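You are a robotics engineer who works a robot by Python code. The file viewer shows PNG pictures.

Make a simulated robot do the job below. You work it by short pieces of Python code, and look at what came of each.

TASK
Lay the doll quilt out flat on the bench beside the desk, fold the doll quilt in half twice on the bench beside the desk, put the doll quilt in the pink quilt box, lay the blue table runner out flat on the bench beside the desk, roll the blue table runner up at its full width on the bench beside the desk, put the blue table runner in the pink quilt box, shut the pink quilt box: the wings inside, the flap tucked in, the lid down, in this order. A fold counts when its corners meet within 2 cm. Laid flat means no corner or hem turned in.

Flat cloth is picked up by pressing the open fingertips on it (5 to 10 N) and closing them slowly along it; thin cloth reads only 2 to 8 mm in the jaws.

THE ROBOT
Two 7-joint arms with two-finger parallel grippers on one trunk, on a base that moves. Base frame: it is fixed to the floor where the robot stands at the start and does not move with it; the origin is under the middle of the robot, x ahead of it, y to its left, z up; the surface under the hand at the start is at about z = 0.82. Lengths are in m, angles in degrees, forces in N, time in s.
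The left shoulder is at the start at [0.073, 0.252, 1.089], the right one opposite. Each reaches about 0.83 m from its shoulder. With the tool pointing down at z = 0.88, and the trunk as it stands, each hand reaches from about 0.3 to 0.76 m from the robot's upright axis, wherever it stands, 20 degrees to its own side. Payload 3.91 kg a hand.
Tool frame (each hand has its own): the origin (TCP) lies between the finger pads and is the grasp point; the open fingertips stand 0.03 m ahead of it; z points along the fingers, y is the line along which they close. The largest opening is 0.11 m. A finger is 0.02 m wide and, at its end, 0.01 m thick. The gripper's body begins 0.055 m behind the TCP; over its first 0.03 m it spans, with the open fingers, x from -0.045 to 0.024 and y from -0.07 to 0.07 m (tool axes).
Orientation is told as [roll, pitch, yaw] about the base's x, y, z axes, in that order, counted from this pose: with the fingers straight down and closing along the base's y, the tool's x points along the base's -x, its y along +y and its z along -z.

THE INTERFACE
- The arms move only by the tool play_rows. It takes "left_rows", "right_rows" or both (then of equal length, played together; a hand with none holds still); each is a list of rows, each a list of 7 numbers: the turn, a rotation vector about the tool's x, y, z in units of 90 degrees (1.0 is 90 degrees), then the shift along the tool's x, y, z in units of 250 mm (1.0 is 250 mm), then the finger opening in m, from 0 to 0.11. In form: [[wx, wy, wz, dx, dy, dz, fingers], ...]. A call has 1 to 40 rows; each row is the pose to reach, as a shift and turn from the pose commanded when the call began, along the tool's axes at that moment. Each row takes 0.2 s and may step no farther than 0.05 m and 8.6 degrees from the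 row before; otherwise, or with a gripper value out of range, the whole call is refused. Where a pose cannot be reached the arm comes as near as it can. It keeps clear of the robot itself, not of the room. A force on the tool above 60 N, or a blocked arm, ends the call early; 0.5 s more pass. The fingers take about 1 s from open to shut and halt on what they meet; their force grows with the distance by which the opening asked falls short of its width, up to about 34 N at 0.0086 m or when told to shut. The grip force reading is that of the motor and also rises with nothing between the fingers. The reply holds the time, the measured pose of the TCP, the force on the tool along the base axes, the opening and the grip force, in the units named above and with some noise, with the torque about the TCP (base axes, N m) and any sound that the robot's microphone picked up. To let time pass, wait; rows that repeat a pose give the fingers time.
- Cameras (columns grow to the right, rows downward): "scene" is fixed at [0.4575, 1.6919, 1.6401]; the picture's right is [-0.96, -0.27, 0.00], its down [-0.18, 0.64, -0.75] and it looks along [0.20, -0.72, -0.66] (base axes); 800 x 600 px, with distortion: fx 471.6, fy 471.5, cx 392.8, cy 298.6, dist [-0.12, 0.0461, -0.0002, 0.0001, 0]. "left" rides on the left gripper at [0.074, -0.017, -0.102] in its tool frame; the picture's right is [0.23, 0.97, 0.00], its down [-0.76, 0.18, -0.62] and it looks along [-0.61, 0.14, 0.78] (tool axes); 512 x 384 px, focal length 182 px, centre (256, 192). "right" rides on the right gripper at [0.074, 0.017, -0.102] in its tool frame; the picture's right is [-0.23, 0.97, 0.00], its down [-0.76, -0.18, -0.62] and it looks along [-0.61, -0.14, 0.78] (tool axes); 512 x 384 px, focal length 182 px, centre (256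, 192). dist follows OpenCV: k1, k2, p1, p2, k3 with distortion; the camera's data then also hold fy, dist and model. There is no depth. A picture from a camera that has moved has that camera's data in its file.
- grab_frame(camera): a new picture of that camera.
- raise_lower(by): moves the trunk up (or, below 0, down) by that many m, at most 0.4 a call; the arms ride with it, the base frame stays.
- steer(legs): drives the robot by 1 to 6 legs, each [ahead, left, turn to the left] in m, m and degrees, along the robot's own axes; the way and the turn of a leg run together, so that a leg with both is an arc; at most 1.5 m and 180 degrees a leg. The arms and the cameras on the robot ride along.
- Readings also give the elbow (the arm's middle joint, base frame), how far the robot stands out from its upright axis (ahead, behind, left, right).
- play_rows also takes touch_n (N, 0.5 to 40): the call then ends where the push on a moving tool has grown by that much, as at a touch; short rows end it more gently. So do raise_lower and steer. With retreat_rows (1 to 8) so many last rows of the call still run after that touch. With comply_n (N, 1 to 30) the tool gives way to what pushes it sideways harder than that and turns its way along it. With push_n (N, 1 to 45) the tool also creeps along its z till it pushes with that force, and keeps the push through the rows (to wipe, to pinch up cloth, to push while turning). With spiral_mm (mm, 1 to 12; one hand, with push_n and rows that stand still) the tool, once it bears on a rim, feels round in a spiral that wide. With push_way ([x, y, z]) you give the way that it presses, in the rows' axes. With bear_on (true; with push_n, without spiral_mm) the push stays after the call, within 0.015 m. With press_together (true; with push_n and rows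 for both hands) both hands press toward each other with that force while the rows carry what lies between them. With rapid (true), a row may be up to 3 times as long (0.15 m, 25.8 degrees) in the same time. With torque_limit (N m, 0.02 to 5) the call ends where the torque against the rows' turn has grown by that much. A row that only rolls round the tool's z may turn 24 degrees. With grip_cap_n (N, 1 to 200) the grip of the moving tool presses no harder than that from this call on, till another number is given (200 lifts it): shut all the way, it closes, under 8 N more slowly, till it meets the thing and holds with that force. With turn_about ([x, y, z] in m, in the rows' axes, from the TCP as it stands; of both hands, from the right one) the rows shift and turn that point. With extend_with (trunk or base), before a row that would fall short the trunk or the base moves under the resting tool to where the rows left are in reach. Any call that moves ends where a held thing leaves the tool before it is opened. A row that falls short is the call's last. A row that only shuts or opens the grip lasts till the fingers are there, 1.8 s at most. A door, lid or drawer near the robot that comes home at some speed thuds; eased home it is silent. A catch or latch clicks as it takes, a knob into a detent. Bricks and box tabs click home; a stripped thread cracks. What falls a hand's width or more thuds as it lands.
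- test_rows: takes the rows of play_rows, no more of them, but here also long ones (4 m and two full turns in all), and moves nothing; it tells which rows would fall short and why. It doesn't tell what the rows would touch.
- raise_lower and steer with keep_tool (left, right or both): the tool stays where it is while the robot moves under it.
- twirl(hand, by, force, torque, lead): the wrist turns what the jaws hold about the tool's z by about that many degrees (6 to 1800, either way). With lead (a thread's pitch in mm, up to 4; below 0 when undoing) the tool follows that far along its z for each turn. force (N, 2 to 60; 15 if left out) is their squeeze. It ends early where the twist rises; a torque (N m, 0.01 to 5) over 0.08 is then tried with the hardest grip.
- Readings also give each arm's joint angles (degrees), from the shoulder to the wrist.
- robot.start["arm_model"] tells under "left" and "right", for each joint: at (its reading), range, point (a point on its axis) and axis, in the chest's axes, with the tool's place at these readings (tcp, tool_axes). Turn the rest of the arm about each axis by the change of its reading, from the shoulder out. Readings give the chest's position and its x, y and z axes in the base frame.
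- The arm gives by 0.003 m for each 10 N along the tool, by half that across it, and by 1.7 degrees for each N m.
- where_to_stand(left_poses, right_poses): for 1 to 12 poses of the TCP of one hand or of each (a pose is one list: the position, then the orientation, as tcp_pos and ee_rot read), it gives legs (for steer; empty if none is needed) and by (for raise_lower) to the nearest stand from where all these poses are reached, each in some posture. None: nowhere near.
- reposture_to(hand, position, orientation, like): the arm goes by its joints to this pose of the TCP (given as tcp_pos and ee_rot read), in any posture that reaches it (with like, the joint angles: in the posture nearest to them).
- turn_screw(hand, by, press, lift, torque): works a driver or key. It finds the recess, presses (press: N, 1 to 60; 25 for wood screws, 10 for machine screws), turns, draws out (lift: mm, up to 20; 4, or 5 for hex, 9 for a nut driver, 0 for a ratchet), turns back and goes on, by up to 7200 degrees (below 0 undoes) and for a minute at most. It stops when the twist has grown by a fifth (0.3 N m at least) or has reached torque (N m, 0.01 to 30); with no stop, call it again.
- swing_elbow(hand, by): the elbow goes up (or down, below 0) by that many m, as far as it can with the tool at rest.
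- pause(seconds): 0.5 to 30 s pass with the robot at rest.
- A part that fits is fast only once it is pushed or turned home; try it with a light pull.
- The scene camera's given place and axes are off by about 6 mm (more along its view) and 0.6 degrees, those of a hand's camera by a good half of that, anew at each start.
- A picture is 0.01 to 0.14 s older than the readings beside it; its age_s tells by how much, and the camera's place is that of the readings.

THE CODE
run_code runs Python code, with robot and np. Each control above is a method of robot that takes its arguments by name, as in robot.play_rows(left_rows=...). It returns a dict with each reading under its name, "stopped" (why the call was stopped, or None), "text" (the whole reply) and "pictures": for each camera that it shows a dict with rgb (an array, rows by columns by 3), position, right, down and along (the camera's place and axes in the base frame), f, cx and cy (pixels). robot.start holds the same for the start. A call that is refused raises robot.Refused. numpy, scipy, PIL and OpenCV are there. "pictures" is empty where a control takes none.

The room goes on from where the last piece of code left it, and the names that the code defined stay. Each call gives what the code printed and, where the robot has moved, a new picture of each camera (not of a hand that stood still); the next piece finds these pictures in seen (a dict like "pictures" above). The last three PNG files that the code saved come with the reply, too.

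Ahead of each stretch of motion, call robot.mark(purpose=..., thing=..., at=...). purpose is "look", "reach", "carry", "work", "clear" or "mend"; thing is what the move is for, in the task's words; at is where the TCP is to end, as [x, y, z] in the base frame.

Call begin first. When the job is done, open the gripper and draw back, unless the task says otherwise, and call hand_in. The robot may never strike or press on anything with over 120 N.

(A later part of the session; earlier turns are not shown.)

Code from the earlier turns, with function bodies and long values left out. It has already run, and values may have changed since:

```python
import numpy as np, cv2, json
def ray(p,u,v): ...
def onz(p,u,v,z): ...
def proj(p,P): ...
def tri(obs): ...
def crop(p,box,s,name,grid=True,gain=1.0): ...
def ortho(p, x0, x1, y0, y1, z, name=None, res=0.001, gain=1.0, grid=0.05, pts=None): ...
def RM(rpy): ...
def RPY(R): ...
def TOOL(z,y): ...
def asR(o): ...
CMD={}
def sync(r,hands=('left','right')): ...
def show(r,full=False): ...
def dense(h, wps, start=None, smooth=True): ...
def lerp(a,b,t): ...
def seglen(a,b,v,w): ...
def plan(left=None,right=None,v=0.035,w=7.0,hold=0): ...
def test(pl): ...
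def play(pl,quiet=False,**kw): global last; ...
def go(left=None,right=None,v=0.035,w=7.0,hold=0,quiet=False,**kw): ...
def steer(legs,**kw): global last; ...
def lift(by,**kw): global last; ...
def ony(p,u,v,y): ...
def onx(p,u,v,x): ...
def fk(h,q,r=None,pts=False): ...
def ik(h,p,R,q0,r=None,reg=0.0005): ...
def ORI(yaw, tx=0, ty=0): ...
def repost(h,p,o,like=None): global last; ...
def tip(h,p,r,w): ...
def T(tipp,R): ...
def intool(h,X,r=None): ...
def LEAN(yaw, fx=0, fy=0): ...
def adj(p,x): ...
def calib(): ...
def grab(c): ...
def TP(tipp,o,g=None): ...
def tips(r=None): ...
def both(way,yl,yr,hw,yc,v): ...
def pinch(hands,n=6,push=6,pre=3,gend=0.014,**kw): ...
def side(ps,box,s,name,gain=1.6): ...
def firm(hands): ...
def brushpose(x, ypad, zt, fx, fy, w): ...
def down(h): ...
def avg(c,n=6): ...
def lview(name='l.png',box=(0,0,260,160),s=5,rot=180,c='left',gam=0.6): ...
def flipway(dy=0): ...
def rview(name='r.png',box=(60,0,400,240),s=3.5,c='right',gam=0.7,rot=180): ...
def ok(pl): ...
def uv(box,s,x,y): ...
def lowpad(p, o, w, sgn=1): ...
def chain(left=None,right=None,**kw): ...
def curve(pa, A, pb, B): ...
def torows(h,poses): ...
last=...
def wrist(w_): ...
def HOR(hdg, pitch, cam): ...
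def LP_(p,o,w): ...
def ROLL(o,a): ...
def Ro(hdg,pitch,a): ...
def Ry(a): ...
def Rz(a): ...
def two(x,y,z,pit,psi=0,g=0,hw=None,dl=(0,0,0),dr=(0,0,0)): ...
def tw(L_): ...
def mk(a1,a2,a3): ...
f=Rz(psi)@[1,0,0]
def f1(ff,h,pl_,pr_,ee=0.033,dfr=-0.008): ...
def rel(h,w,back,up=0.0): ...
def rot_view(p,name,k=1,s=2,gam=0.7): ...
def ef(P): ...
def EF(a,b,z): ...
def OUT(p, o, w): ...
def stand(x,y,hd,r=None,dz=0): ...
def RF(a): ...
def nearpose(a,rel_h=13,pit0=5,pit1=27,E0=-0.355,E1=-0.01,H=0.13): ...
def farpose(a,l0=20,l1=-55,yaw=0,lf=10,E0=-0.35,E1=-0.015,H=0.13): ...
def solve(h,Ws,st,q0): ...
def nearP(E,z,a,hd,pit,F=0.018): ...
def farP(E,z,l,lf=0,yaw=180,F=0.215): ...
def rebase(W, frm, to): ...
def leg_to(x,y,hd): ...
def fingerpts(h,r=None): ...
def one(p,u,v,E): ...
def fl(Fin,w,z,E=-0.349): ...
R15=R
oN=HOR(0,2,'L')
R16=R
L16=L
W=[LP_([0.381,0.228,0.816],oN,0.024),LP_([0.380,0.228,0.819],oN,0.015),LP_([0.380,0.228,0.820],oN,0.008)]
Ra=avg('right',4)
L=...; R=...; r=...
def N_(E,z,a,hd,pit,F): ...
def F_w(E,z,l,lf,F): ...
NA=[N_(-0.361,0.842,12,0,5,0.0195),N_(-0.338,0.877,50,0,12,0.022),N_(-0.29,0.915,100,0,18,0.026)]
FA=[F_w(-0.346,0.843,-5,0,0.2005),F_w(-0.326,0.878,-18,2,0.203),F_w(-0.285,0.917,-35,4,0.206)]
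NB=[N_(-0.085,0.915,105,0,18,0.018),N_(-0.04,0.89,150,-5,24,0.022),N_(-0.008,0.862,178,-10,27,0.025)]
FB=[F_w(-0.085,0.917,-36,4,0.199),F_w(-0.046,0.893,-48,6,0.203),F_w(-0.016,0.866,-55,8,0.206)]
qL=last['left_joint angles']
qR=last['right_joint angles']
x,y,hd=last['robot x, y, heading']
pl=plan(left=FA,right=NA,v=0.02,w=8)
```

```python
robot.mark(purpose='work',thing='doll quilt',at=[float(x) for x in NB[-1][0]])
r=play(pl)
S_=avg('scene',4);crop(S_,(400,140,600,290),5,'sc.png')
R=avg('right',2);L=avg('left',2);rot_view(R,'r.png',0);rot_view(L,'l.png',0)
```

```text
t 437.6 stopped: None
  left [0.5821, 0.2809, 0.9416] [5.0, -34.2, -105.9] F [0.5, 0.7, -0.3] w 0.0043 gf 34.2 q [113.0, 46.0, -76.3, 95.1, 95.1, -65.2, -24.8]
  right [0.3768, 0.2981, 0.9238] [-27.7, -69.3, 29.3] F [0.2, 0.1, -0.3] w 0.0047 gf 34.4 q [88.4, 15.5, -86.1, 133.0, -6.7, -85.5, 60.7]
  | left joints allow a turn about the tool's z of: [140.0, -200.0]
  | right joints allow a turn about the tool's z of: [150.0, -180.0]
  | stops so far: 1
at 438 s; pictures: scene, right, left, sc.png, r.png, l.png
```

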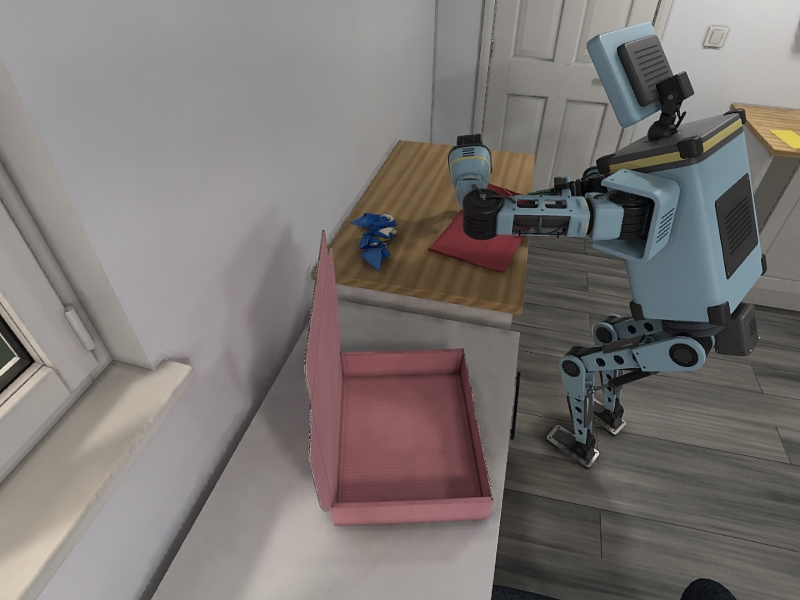

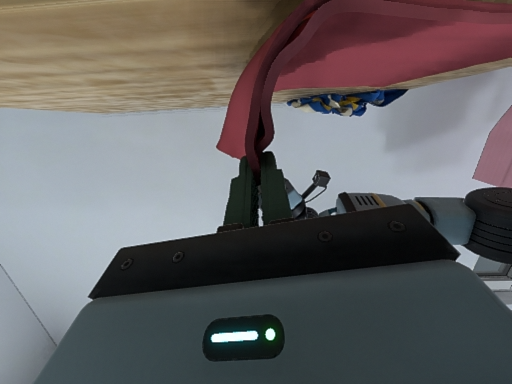

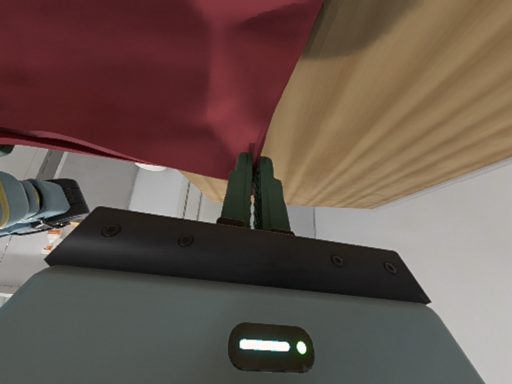

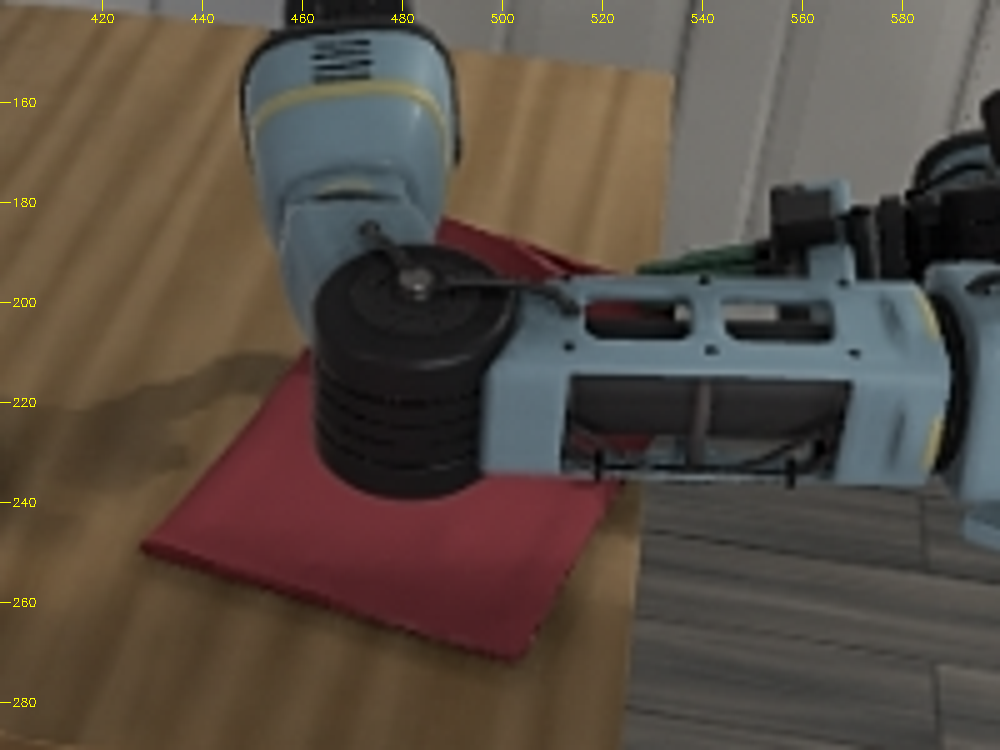

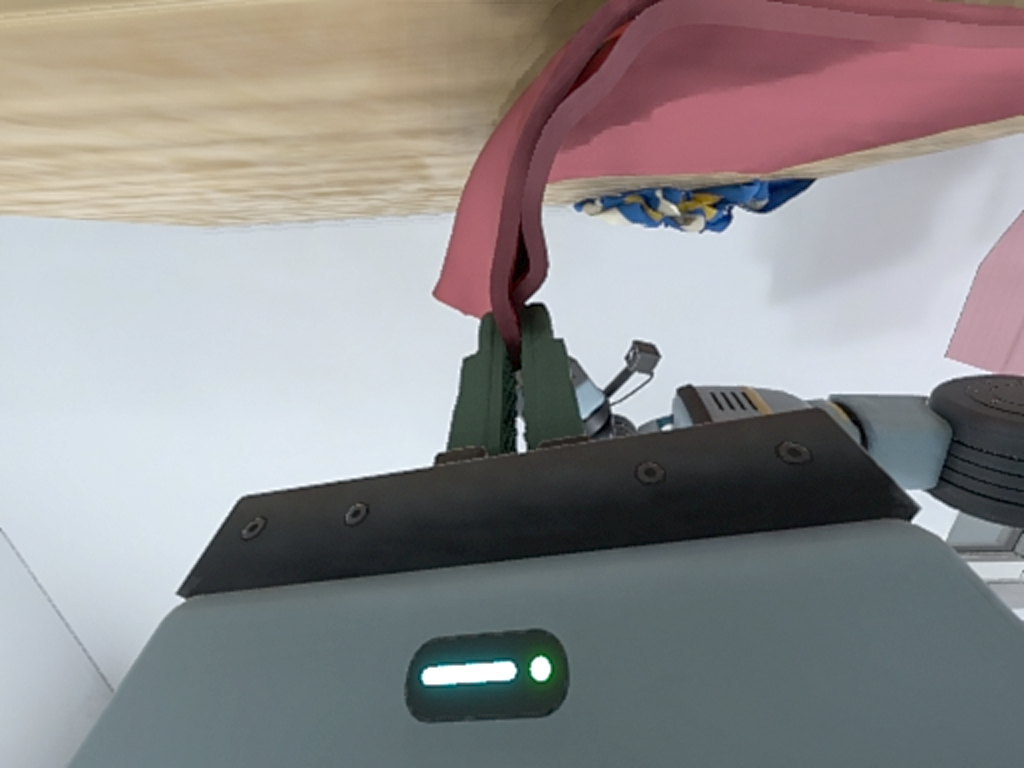

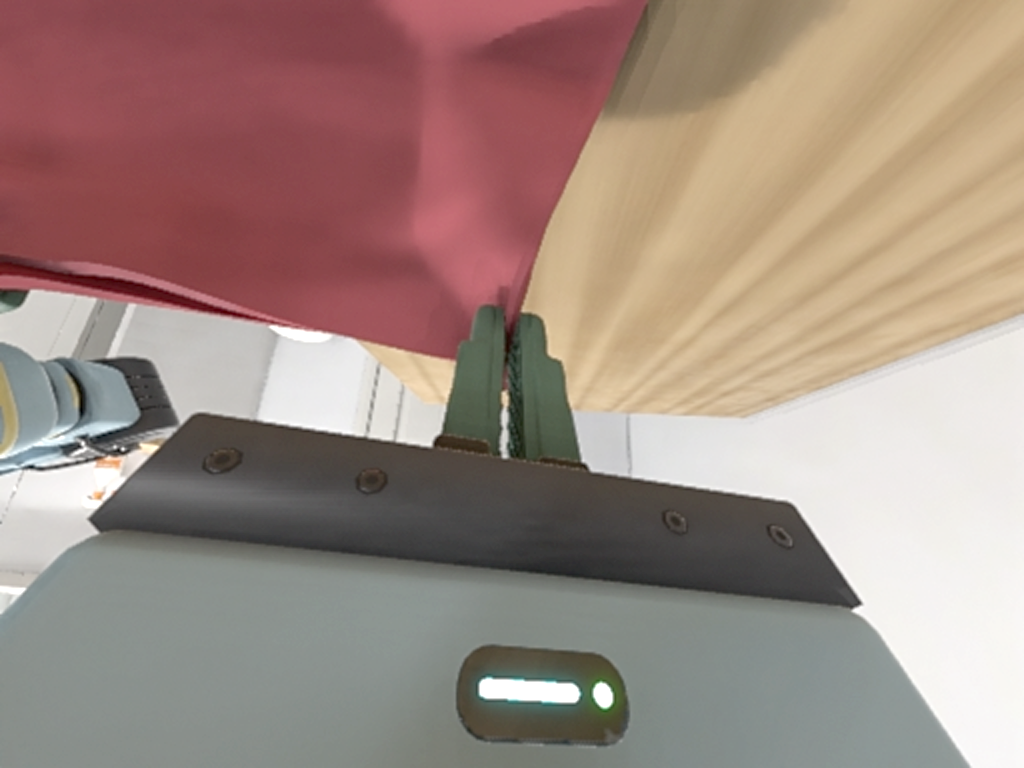

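```python
x,y,hd=last['robot x, y, heading']
r=steer([leg_to(x+0.036,y+0.2,hd)])
print({h:(ef(P),P[2]) for h,P in tips().items()})
pl=plan(left=FB[1:],right=NB[1:],v=0.015,w=8);print(len(pl['left']))
if ok(pl):
    r=play(pl)
    S_=avg('scene',4);crop(S_,(400,170,560,290),6,'sc.png')
    R=avg('right',3);L=avg('left',3);rot_view(R,'r.png',0);rot_view(L,'l.png',0)
    print({h:(ef(P),P[2]) for h,P in tips().items()})
```

```text
t 439.9 stopped: None
  left [0.6164, 0.4844, 0.9406] [5.2, -34.8, -106.1] F [-0.4, -0.2, 0.1] w 0.0043 gf 34.2 q [114.3, 46.5, -78.3, 95.3, 96.1, -63.7, -25.0]
  right [0.4134, 0.5015, 0.9244] [-28.4, -69.7, 29.9] F [0.1, 0.3, -0.1] w 0.0047 gf 34.0 q [89.0, 15.6, -86.8, 133.1, -7.0, -85.6, 61.4]
  | stops so far: 1
[0.0279, 0.6653, -32.9] [0.641, 0.307, 0.547, 0.379]
{'left': (array([-0.0787,  0.1916]), np.float64(0.9161)), 'right': (array([-0.0851,  0.016 ]), np.float64(0.9152))}
11
every row is in reach
t 442.9 stopped: None
  left [0.6476, 0.5495, 0.8831] [13.7, -54.2, -114.4] F [-0.7, 0.4, -0.2] w 0.0042 gf 34.7 q [93.0, 59.9, -67.8, 96.0, 113.5, -44.6, -57.2]
  right [0.4415, 0.5792, 0.875] [-62.8, -1.9, 79.2] F [0.1, -0.6, 0.9] w 0.0047 gf 33.4 q [110.6, -7.9, -106.0, 114.8, 13.3, -96.8, 15.3]
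  | left joints allow a turn about the tool's z of: [120.0, -260.0]
  | right joints allow a turn about the tool's z of: [190.0, -40.0]
  | stops so far: 1
{'left': (array([-0.0157,  0.2075]), np.float64(0.8661)), 'right': (array([-0.008 ,  0.0243]), np.float64(0.8613))}
at 443 s; pictures: scene, right, left, sc.png, r.png, l.png
```

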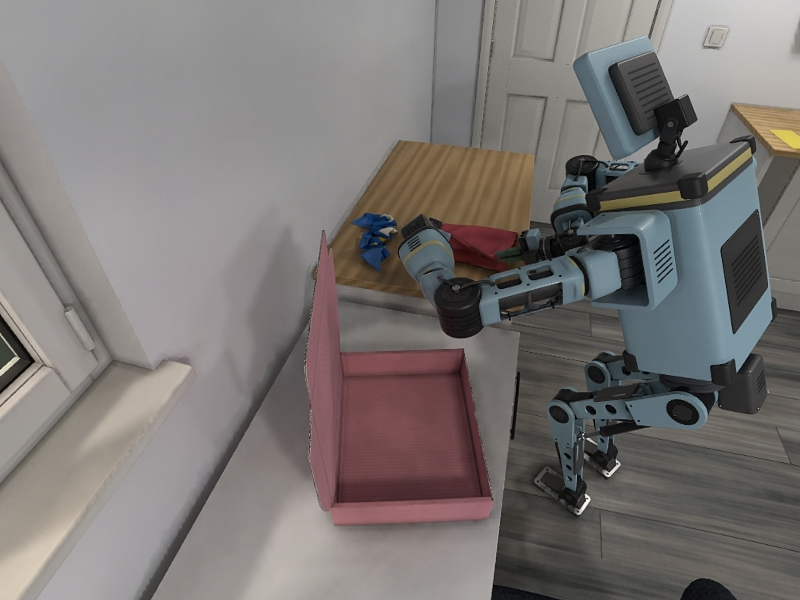

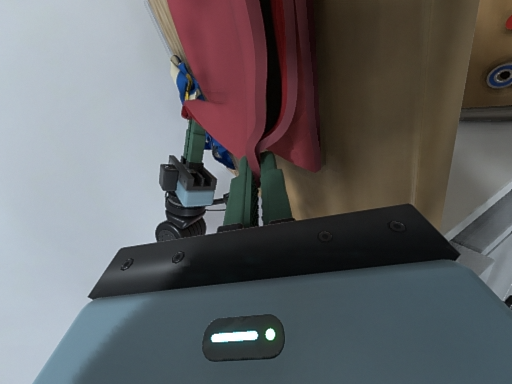

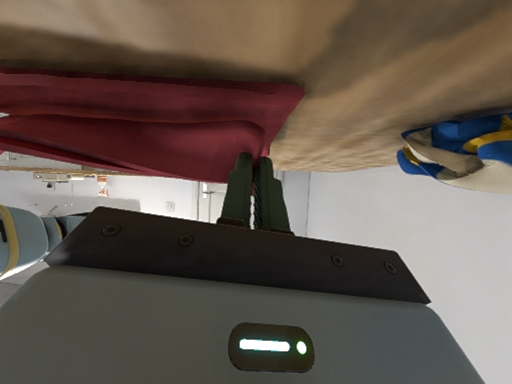

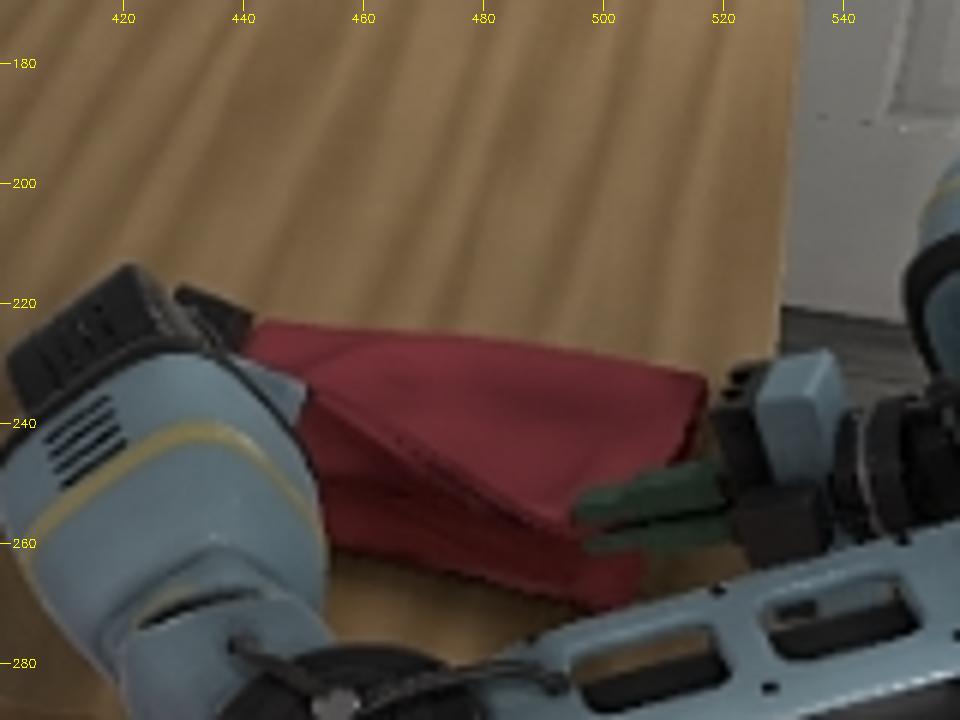

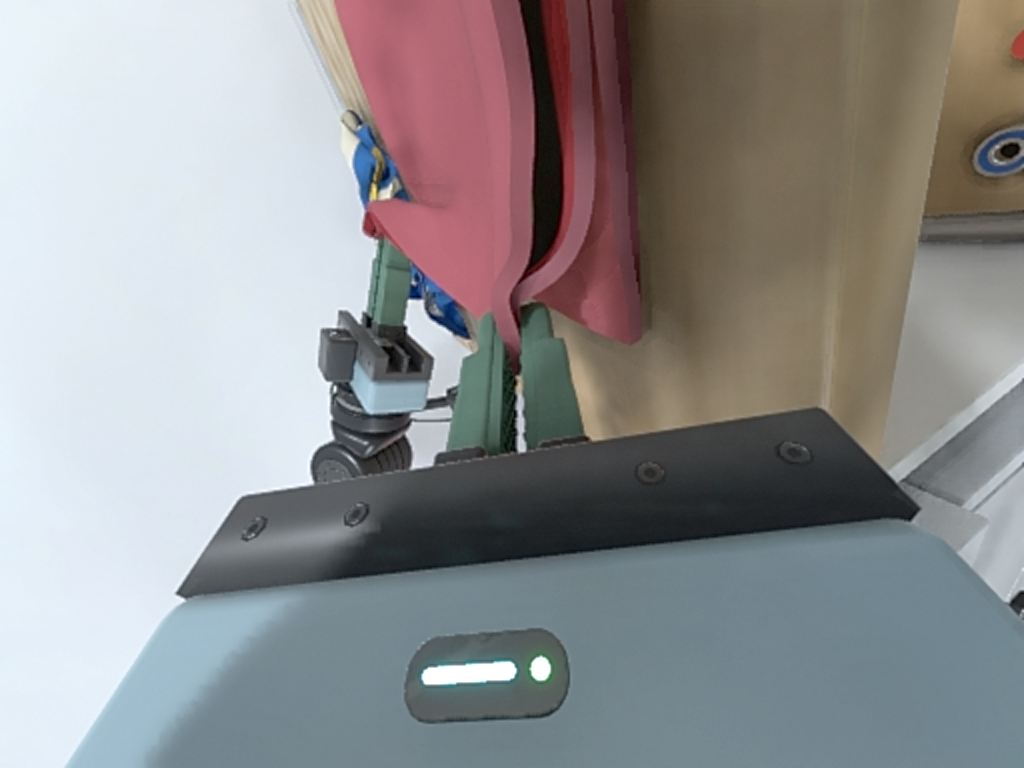

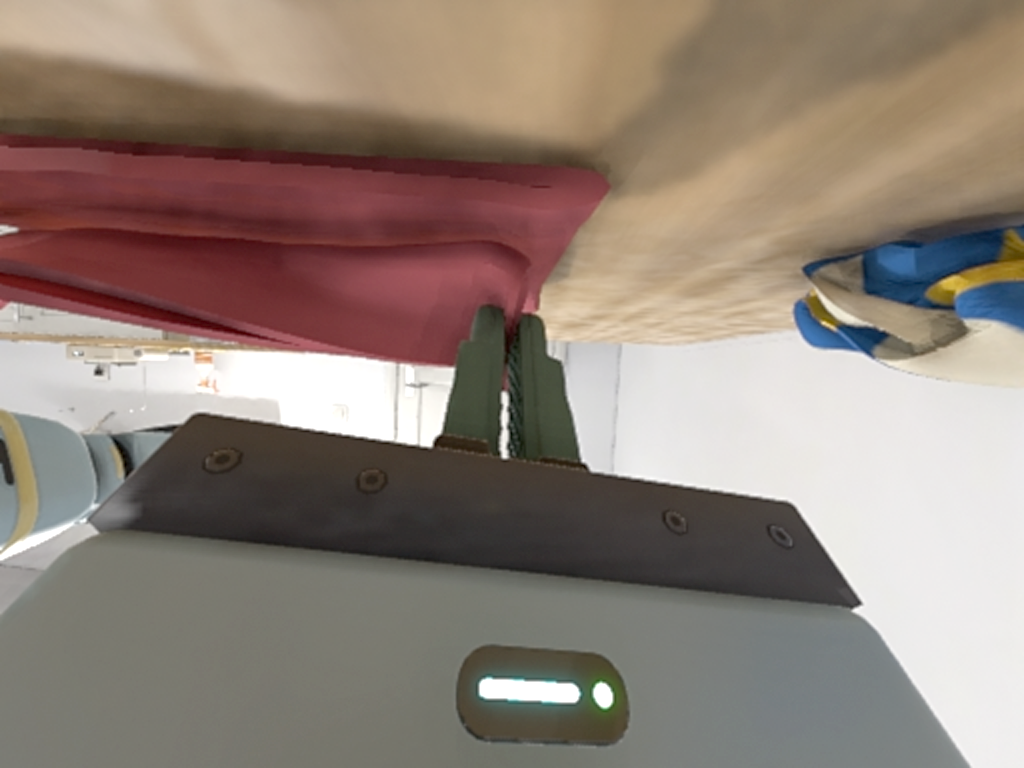

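```python
R17=R;L17=L;S17=S_
crop(R,(230,110,340,200),9,'r.png',gain=1.5);crop(L,(200,60,330,180),8,'l.png',gain=1.7)
for nm,p_,px,z in[('Btop',R17,(314.5,171),.833),('Bbot',R17,(319,170.5),.827),('S',R17,(321,165),.8204),('Bedge',R17,(277,157),.833),('hemtop',R17,(310,60),.833),('hembot',R17,(318,60),.8204),('crL',L17,(304.5,93),.827),('crLbot',L17,(296,85),.8204),('edgebot',L17,(100,73),.8204),('edgetop',L17,(100,86),.833)]:
    P=onz(p_,*px,z);print(nm,P.round(4),ef(P))
print(tri([(R17,183,107),(L17,254,192)]))
```

```text
Btop [0.4368 0.5864 0.833 ] [-0.0037 -0.0086]
Bbot [0.4396 0.5897 0.827 ] [ 0.0002 -0.0066]
S [0.4448 0.5893 0.8204] [ 0.001  -0.0015]
Bedge [0.4929 0.5849 0.833 ] [0.0078 0.0464]
hemtop [0.4216 0.5192 0.833 ] [-0.0725 -0.0079]
hembot [0.4306 0.5203 0.8204] [-0.0694  0.0006]
crL [0.6745 0.5636 0.827 ] [0.0288 0.228 ]
crLbot [0.6697 0.5594 0.8204] [0.0236 0.2243]
edgebot [0.554  0.5728 0.8204] [0.0101 0.1086]
edgetop [0.5647 0.5831 0.833 ] [0.0226 0.1167]
(array([0.6418, 0.5078, 0.8869]), [0.003, 0.003])
at 443 s; pictures: r.png, l.png
```

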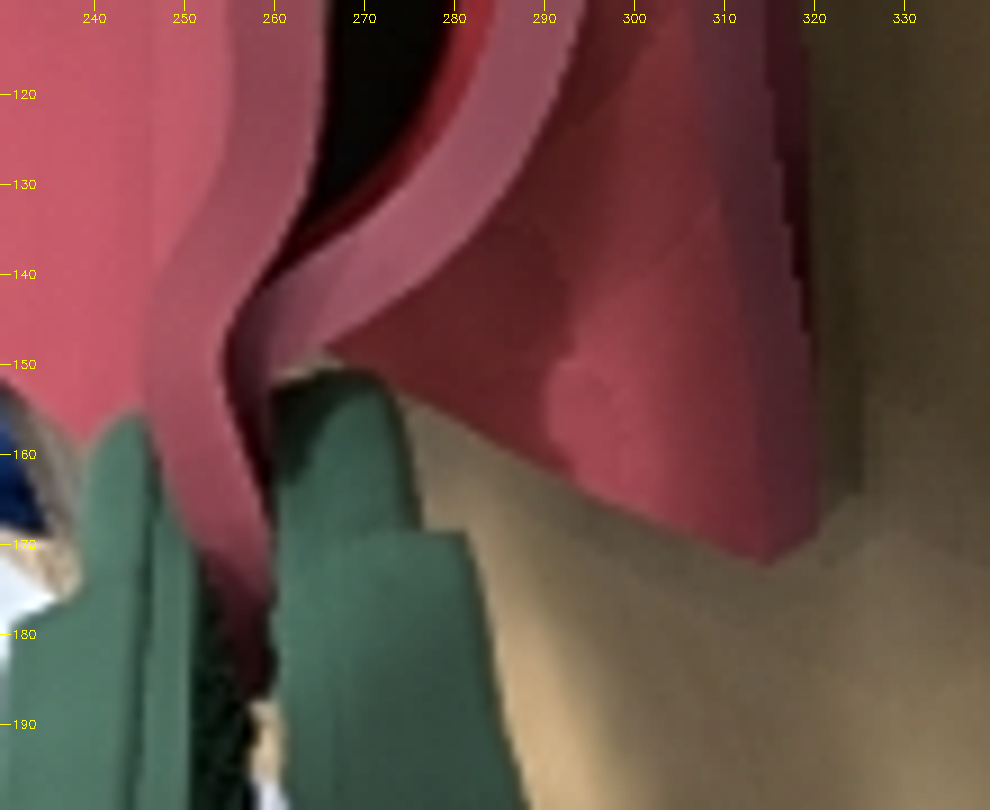

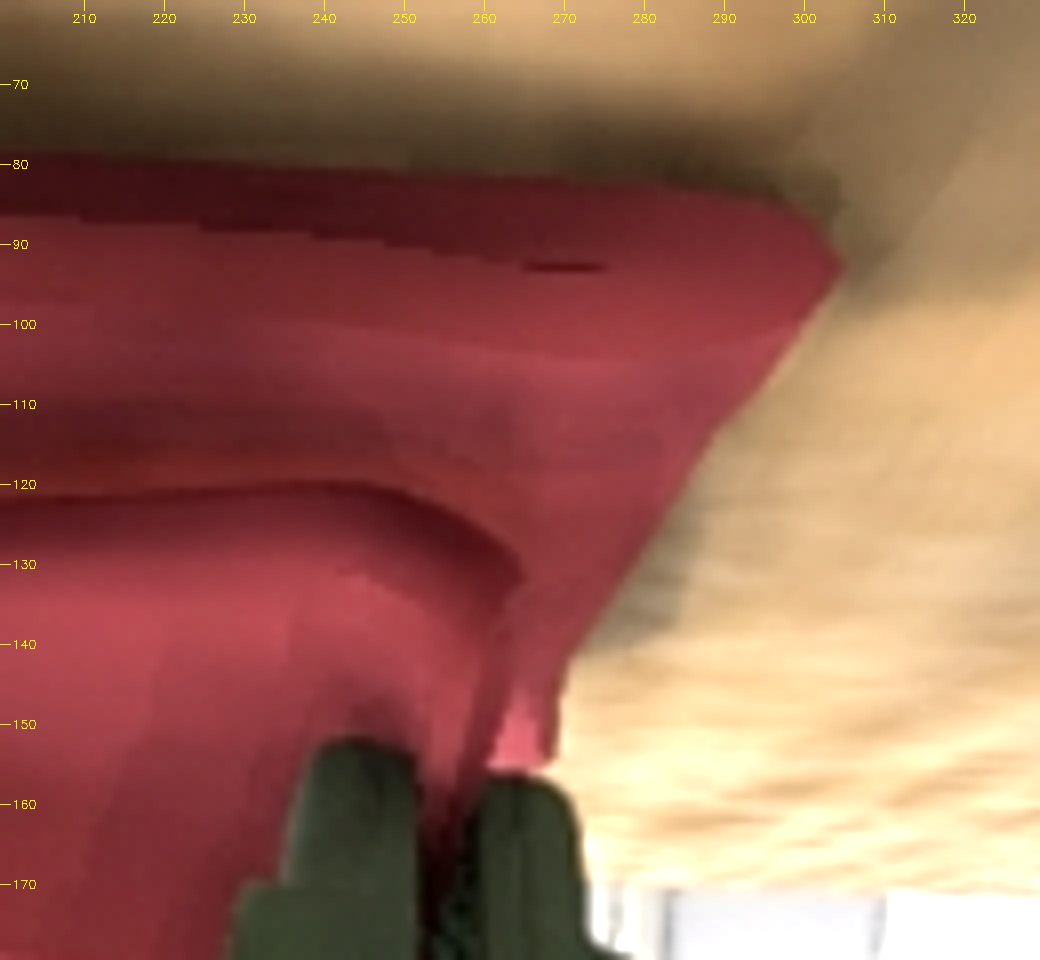

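```python
NC=[N_(-0.008,0.850,180,-10,27,0.025)];FC=[F_w(-0.012,0.858,-58,8,0.207)]
r=play(plan(left=FC,right=NC,v=0.005),quiet=True)
W=[farP(-0.010,0.858,-58,8,F=0.211)[:2]+(0.02,),farP(0.008,0.862,-58,8,F=0.216)[:2]+(0.034,),farP(0.04,0.872,-55,8,F=0.212)[:2]+(0.04,),farP(0.06,0.88,-52,8,F=0.20)[:2]+(0.04,)]
pl=plan(left=W,v=[0.003,0.01,0.02,0.02])
if ok(pl):
    robot.mark(purpose='clear',thing='doll quilt',at=[float(x) for x in W[-1][0]])
    r=play(pl)
    S_=avg('scene',4);crop(S_,(400,170,560,290),6,'sc.png')
    R=avg('right',3);L=avg('left',3);rot_view(R,'r.png',0);rot_view(L,'l.png',2)
```

```text
every row is in reach
t 446.2 stopped: None
  left [0.6592, 0.6238, 0.8997] [13.2, -51.0, -113.4] F [0.3, 0.0, -0.9] w 0.0401 gf 0.0 q [91.4, 70.0, -64.6, 99.1, 118.4, -49.9, -62.0]
  right [0.4418, 0.579, 0.8641] [-62.9, 0.2, 79.8] F [-0.6, -0.3, -0.2] w 0.0047 gf 34.4 q [110.0, -8.4, -107.9, 113.7, 12.3, -96.4, 14.8]
  | left joints allow a turn about the tool's z of: [110.0, -240.0]
  | stops so far: 1
at 446 s; pictures: scene, right, left, sc.png, r.png, l.png
```

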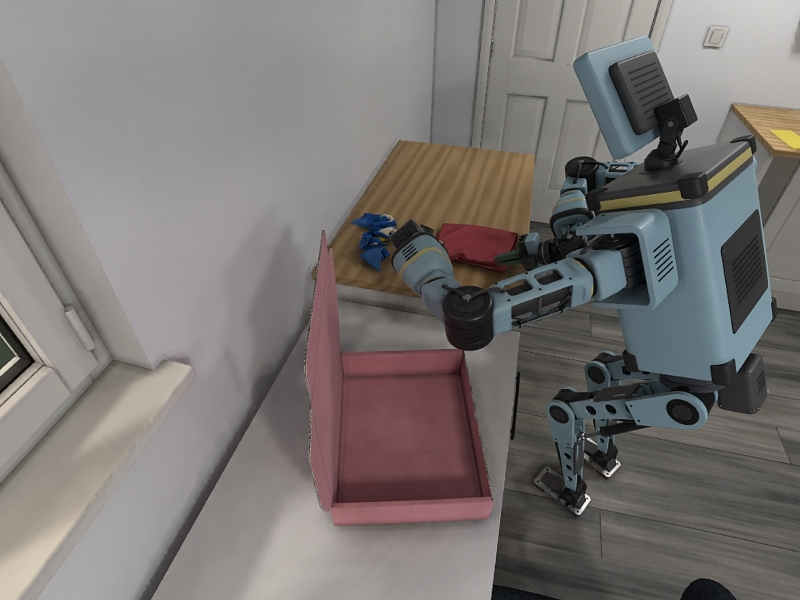

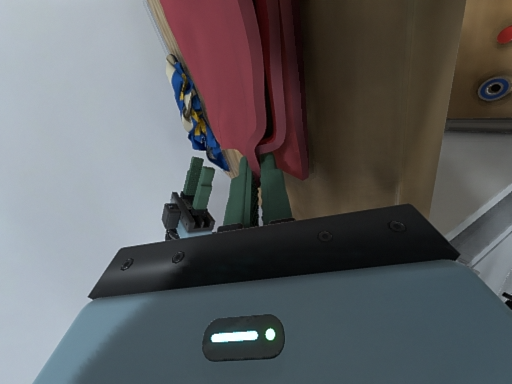

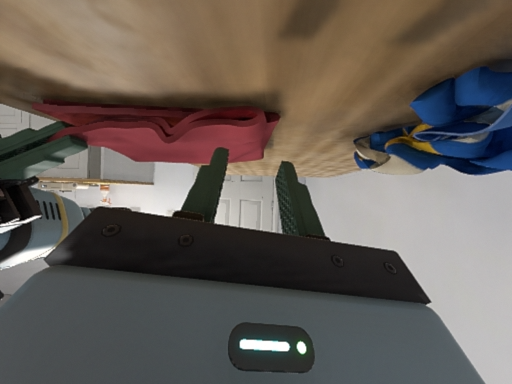

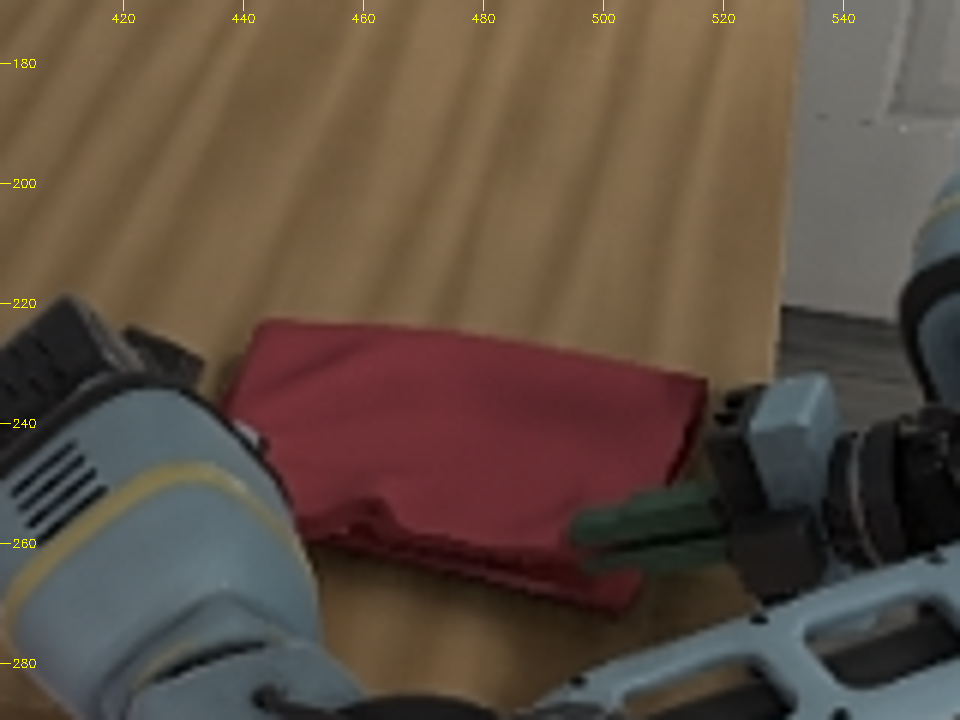

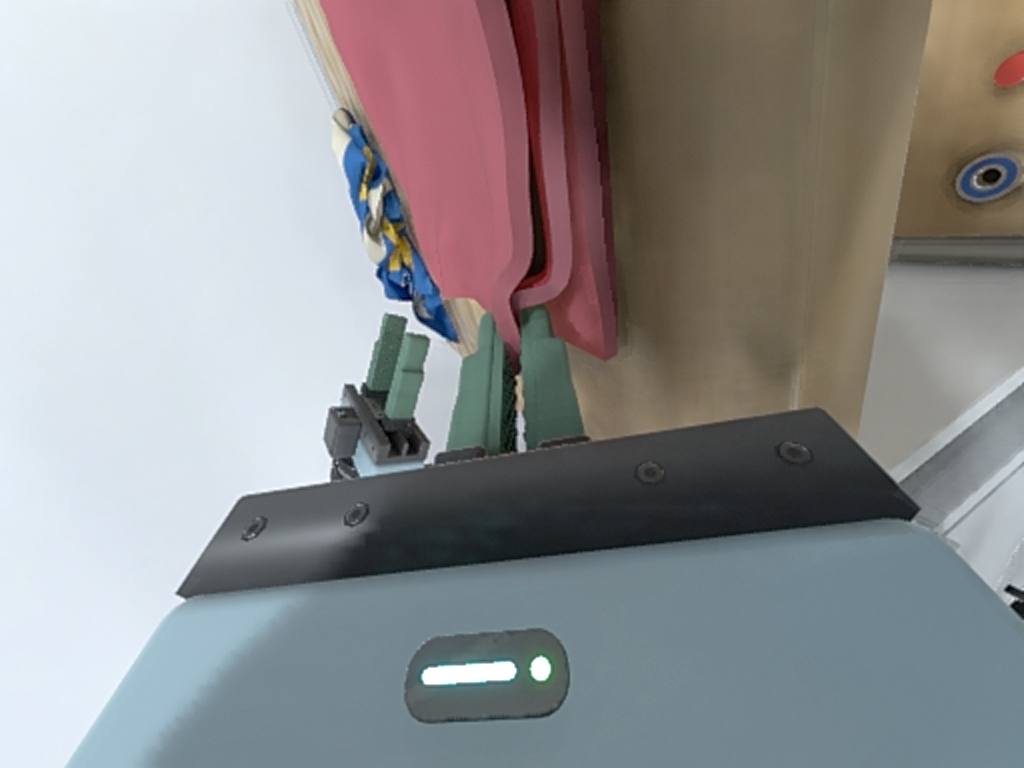

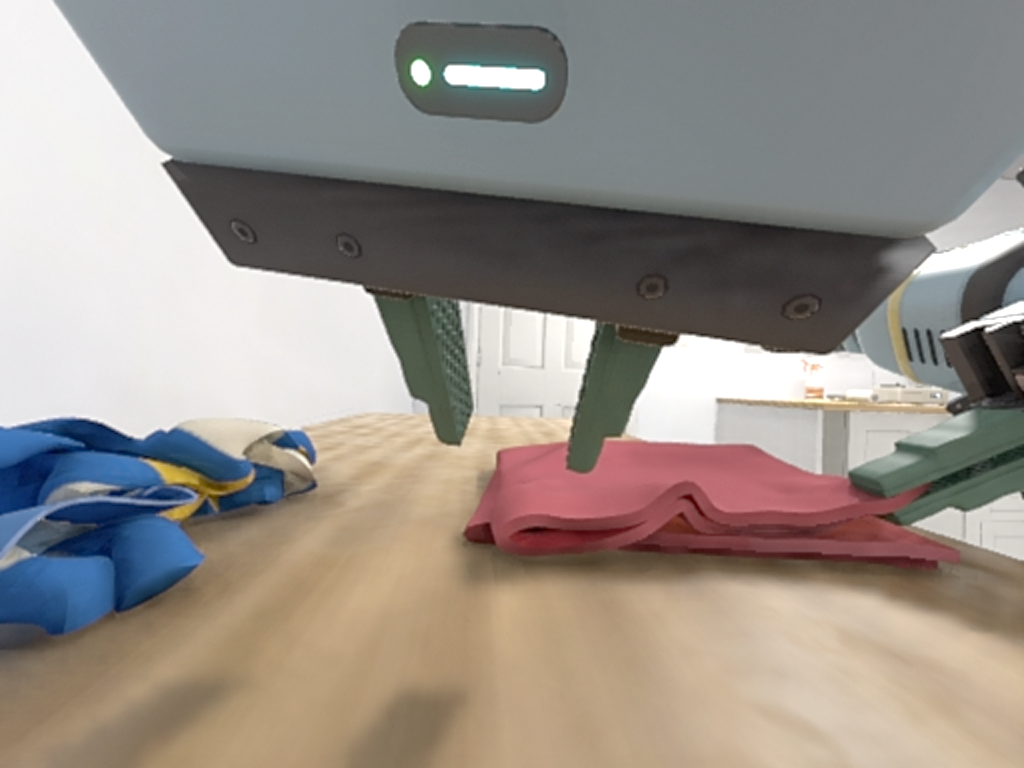

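```python
R18=R;L18=L;S18=S_
Lx=lview('l.png',box=(20,85,300,175),s=5,gam=0.75);crop(R,(200,100,330,200),8,'r.png',gain=1.5)
print(L['position'])
for nm,px,zs in[('lowcrease bottom',(273,113),[.8204]),('low edge bottom',(180,108.5),[.8204]),('S',(44,101.5),[.8204]),('topcrease bottom',(252,106),[.8204,.826,.832]),('topcrease end',(264,118),[.83,.835,.84]),('ruck',(168,143),[.86,.865])]:
    for z in zs:
        P=onz(L18,*px,z);print(nm,P.round(4),ef(P))
print(tri([(L18,168,143),(S18,462,252.3)]))
```

```text
[0.67   0.7501 0.9024]
lowcrease bottom [0.668  0.5545 0.8204] [0.0185 0.2238]
low edge bottom [0.5703 0.5656 0.8204] [0.0068 0.1261]
S [0.4333 0.5822 0.8204] [-0.0086 -0.0111]
topcrease bottom [0.6472 0.5709 0.8204] [0.0296 0.1998]
topcrease bottom [0.6488 0.5831 0.826 ] [0.0419 0.1985]
topcrease bottom [0.6505 0.5962 0.832 ] [0.055  0.1971]
topcrease end [0.6592 0.5654 0.83  ] [0.027  0.2127]
topcrease end [0.66   0.5781 0.835 ] [0.0396 0.2105]
topcrease end [0.6607 0.5909 0.84  ] [0.0522 0.2083]
ruck [0.566  0.5785 0.86  ] [0.0184 0.119 ]
ruck [0.5783 0.5987 0.865 ] [0.0409 0.1263]
(array([0.5666, 0.577 , 0.8612]), [0.0019, 0.0019])
at 446 s; pictures: l.png, r.png
```

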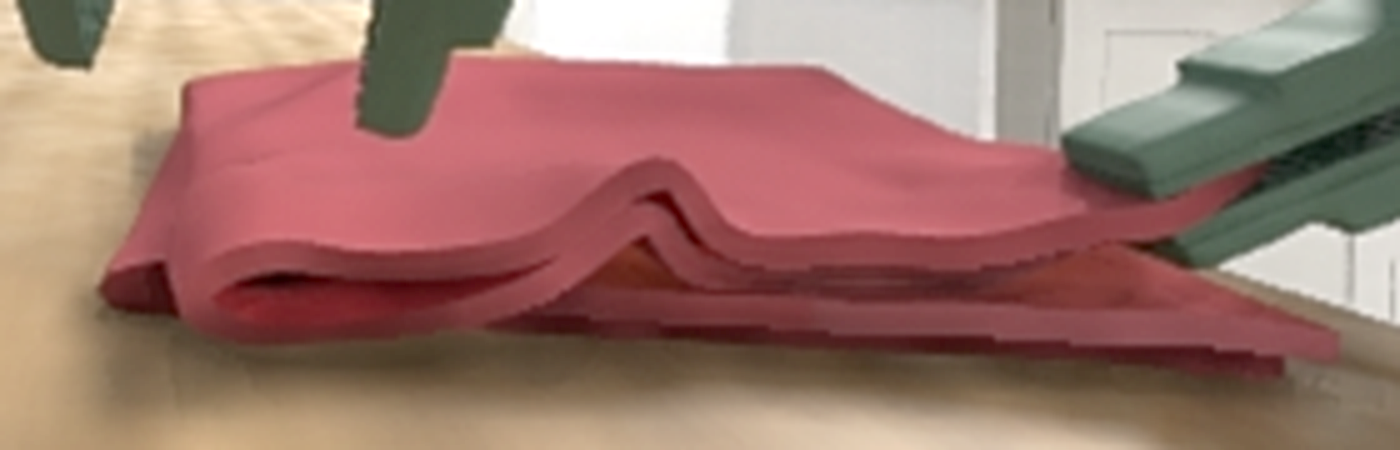

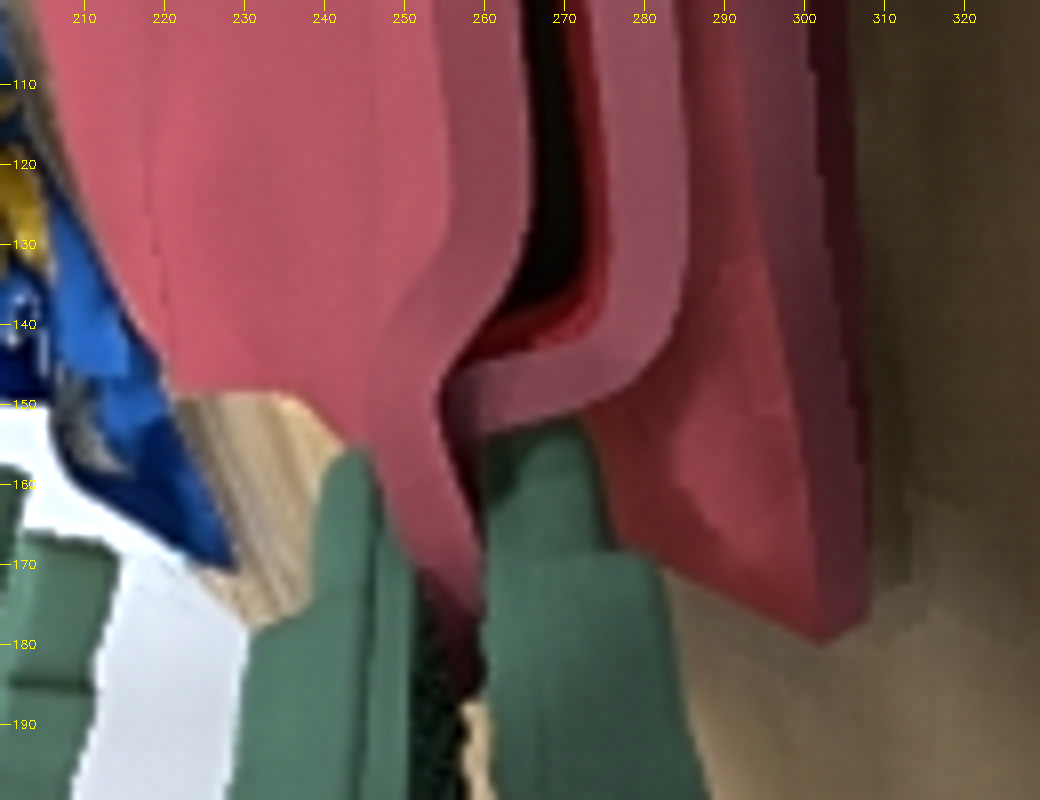

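```python
W=[farP(0.062,0.845,-8,3,F=0.203)[:2]+(0.004,)]
pl=plan(left=W,v=0.02)
if ok(pl):
    robot.mark(purpose='reach',thing='doll quilt',at=[float(x) for x in W[-1][0]])
    r=play(pl)
    S_=avg('scene',4);crop(S_,(400,170,560,290),6,'sc.png')
    L=avg('left',3);crop(L,(40,100,340,240),4,'l.png',gain=1.5)
```

```text
every row is in reach
t 448.4 stopped: None
  left [0.659, 0.6046, 0.8754] [3.3, -7.7, -103.6] F [0.7, -1.0, -0.1] w 0.0048 gf 0.0 q [111.1, 52.2, -79.6, 95.0, 85.1, -84.9, -28.4]
  right [0.4418, 0.5791, 0.8639] [-62.9, 0.2, 79.8] F [0.4, 0.0, 0.2] w 0.0047 gf 34.0 q [110.0, -8.4, -107.8, 113.7, 12.3, -96.4, 14.7]
  | left joints allow a turn about the tool's z of: [140.0, -200.0]
  | stops so far: 1
at 448 s; pictures: scene, left, sc.png, l.png
```

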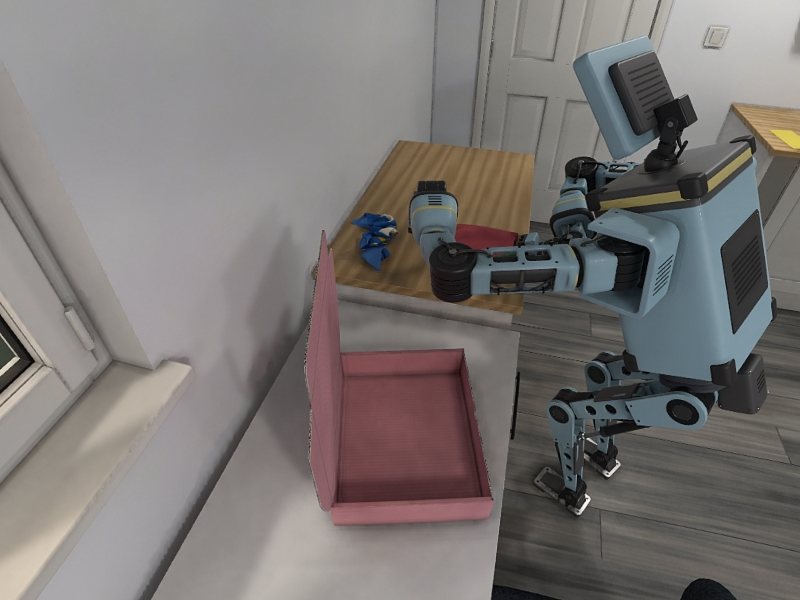

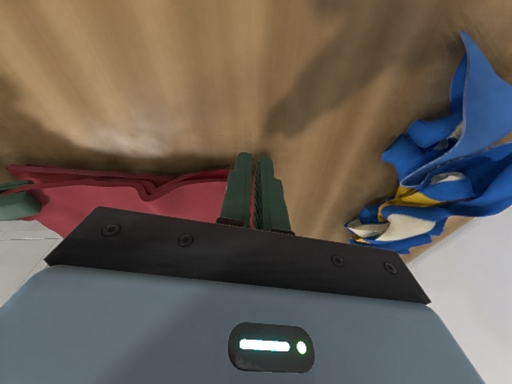

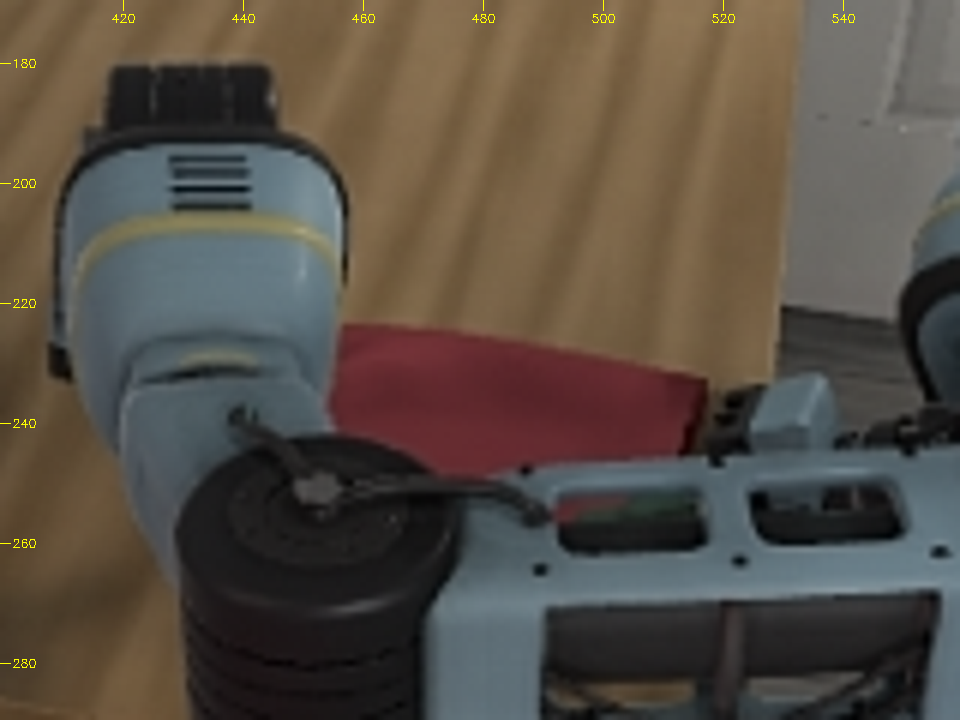

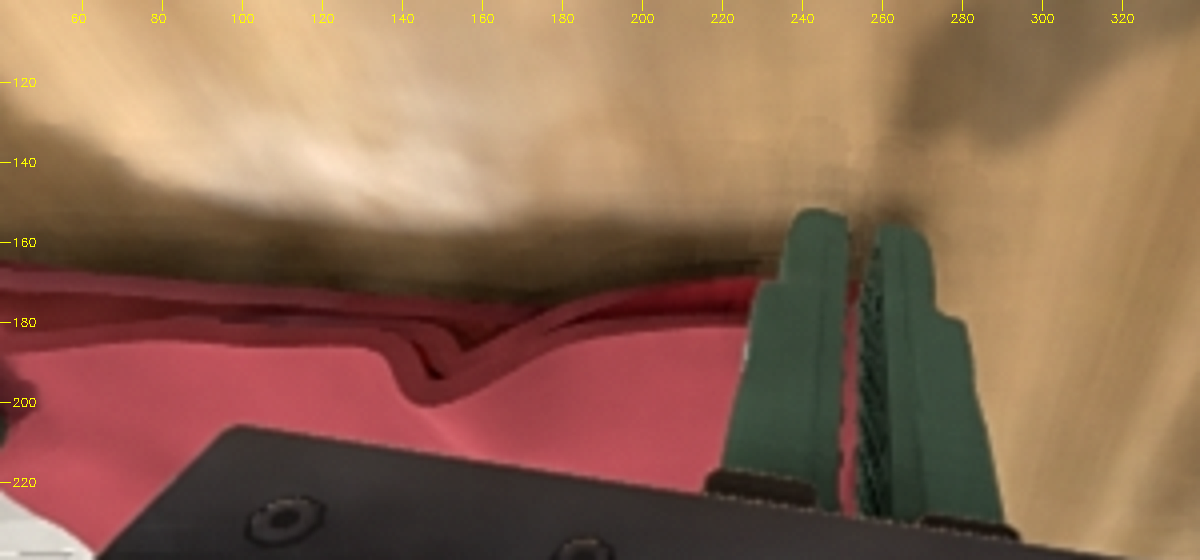

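```python
L19=L;bx=(20,85,300,175)
top=[uv(bx,5,*q) for q in[(190,280),(215,252),(260,240),(330,244),(400,250),(470,247),(520,238),(600,190)]]
bot=[uv(bx,5,*q) for q in[(190,325),(250,343),(330,341),(400,335),(470,322),(520,305),(580,270)]]
for P,er in curve(L19,[(224,181),(205,181.7),(185,185)],L18,top): print(ef(P),P[2])
for P,er in curve(L19,[(228,165.5),(205,168),(185,173)],L18,bot): print(ef(P),P[2])
for px in[(60,167),(120,173),(165,175.5)]: print('B edge',ef(onz(L19,*px,0.827)))
print(tri([(L19,147,200.5),(L18,168,143)]))
```

```text
(224, 181) (array([0.6284, 0.5789, 0.8425]), [0.0001, 0.0001]) 64
(205, 181.7) (array([0.6104, 0.5775, 0.8414]), [0.0001, 0.0001]) 89
(185, 185) (array([0.5916, 0.5757, 0.8435]), [0.0001, 0.0001]) 121
[0.0331 0.1796] 0.8424737304766515
[0.0276 0.1625] 0.8414400849546563
[0.0216 0.1445] 0.8435266917326698
(228, 165.5) (array([0.6317, 0.5847, 0.8269]), [0.0001, 0.0001]) 39
(205, 168) (array([0.6097, 0.5843, 0.8295]), [0.0001, 0.0001]) 73
(185, 173) (array([0.5917, 0.5832, 0.835 ]), [0.0001, 0.0001]) 106
[0.0395 0.1815] 0.8269423964397035
[0.034  0.1601] 0.8294688959346912
[0.0288 0.1429] 0.835038540535783
B edge [0.0049 0.0264]
B edge [0.0083 0.0786]
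B edge [0.0138 0.121 ]
(array([0.561 , 0.5716, 0.8584]), [0.0007, 0.0007])
at 448 s; pictures: none, as the robot has not moved
```

```python
def PW(E,z,F,l=-6): return farP(E,z,l,2,F=F)[:2]+(0.004,)
W=[PW(0.056,0.8265,0.200),PW(0.048,0.827,0.202),PW(0.036,0.834,0.209),PW(0.024,0.838,0.216)]
pl=plan(left=W,v=[0.012,0.005,0.005,0.005])
if ok(pl):
    robot.mark(purpose='work',thing='doll quilt',at=[float(x) for x in W[-1][0]])
    r=play(pl)
    La=avg('left',3);crop(La,(40,100,340,240),4,'l0.png',gain=1.5)
    W=[PW(0.04,0.842,0.216,-10),farP(0.06,0.865,-35,4,F=0.19)[:2]+(0.03,)]
    r=play(plan(left=W,v=0.02))
    L=lview('l.png',box=(20,85,330,205),s=4,gam=0.75)
    R=avg('right',3);rot_view(R,'r.png',0)
```

```text
every row is in reach
t 451.1 stopped: None
  left [0.6638, 0.5646, 0.8692] [1.9, -5.8, -103.5] F [-0.6, 0.5, -0.8] w 0.0039 gf 0.0 q [112.3, 43.9, -81.5, 86.9, 84.9, -86.2, -28.1]
  right [0.4418, 0.5792, 0.8639] [-62.9, 0.2, 79.8] F [0.2, 0.1, 0.3] w 0.0047 gf 34.2 q [110.0, -8.4, -107.9, 113.7, 12.3, -96.4, 14.8]
  | left joints allow a turn about the tool's z of: [140.0, -200.0]
  | stops so far: 1
t 452.6 stopped: None
  left [0.6485, 0.6189, 0.8907] [5.0, -35.0, -105.9] F [0.1, 0.1, -0.8] w 0.0299 gf 0.0 q [99.6, 65.5, -69.2, 101.1, 101.0, -63.0, -41.8]
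  right [0.4419, 0.5788, 0.8639] [-62.9, 0.2, 79.8] F [0.2, -0.6, 0.0] w 0.0047 gf 34.0 q [110.0, -8.4, -107.9, 113.7, 12.3, -96.4, 14.8]
  | left joints allow a turn about the tool's z of: [130.0, -210.0]
  | stops so far: 1
at 453 s; pictures: scene, left, l0.png, l.png, r.png
```

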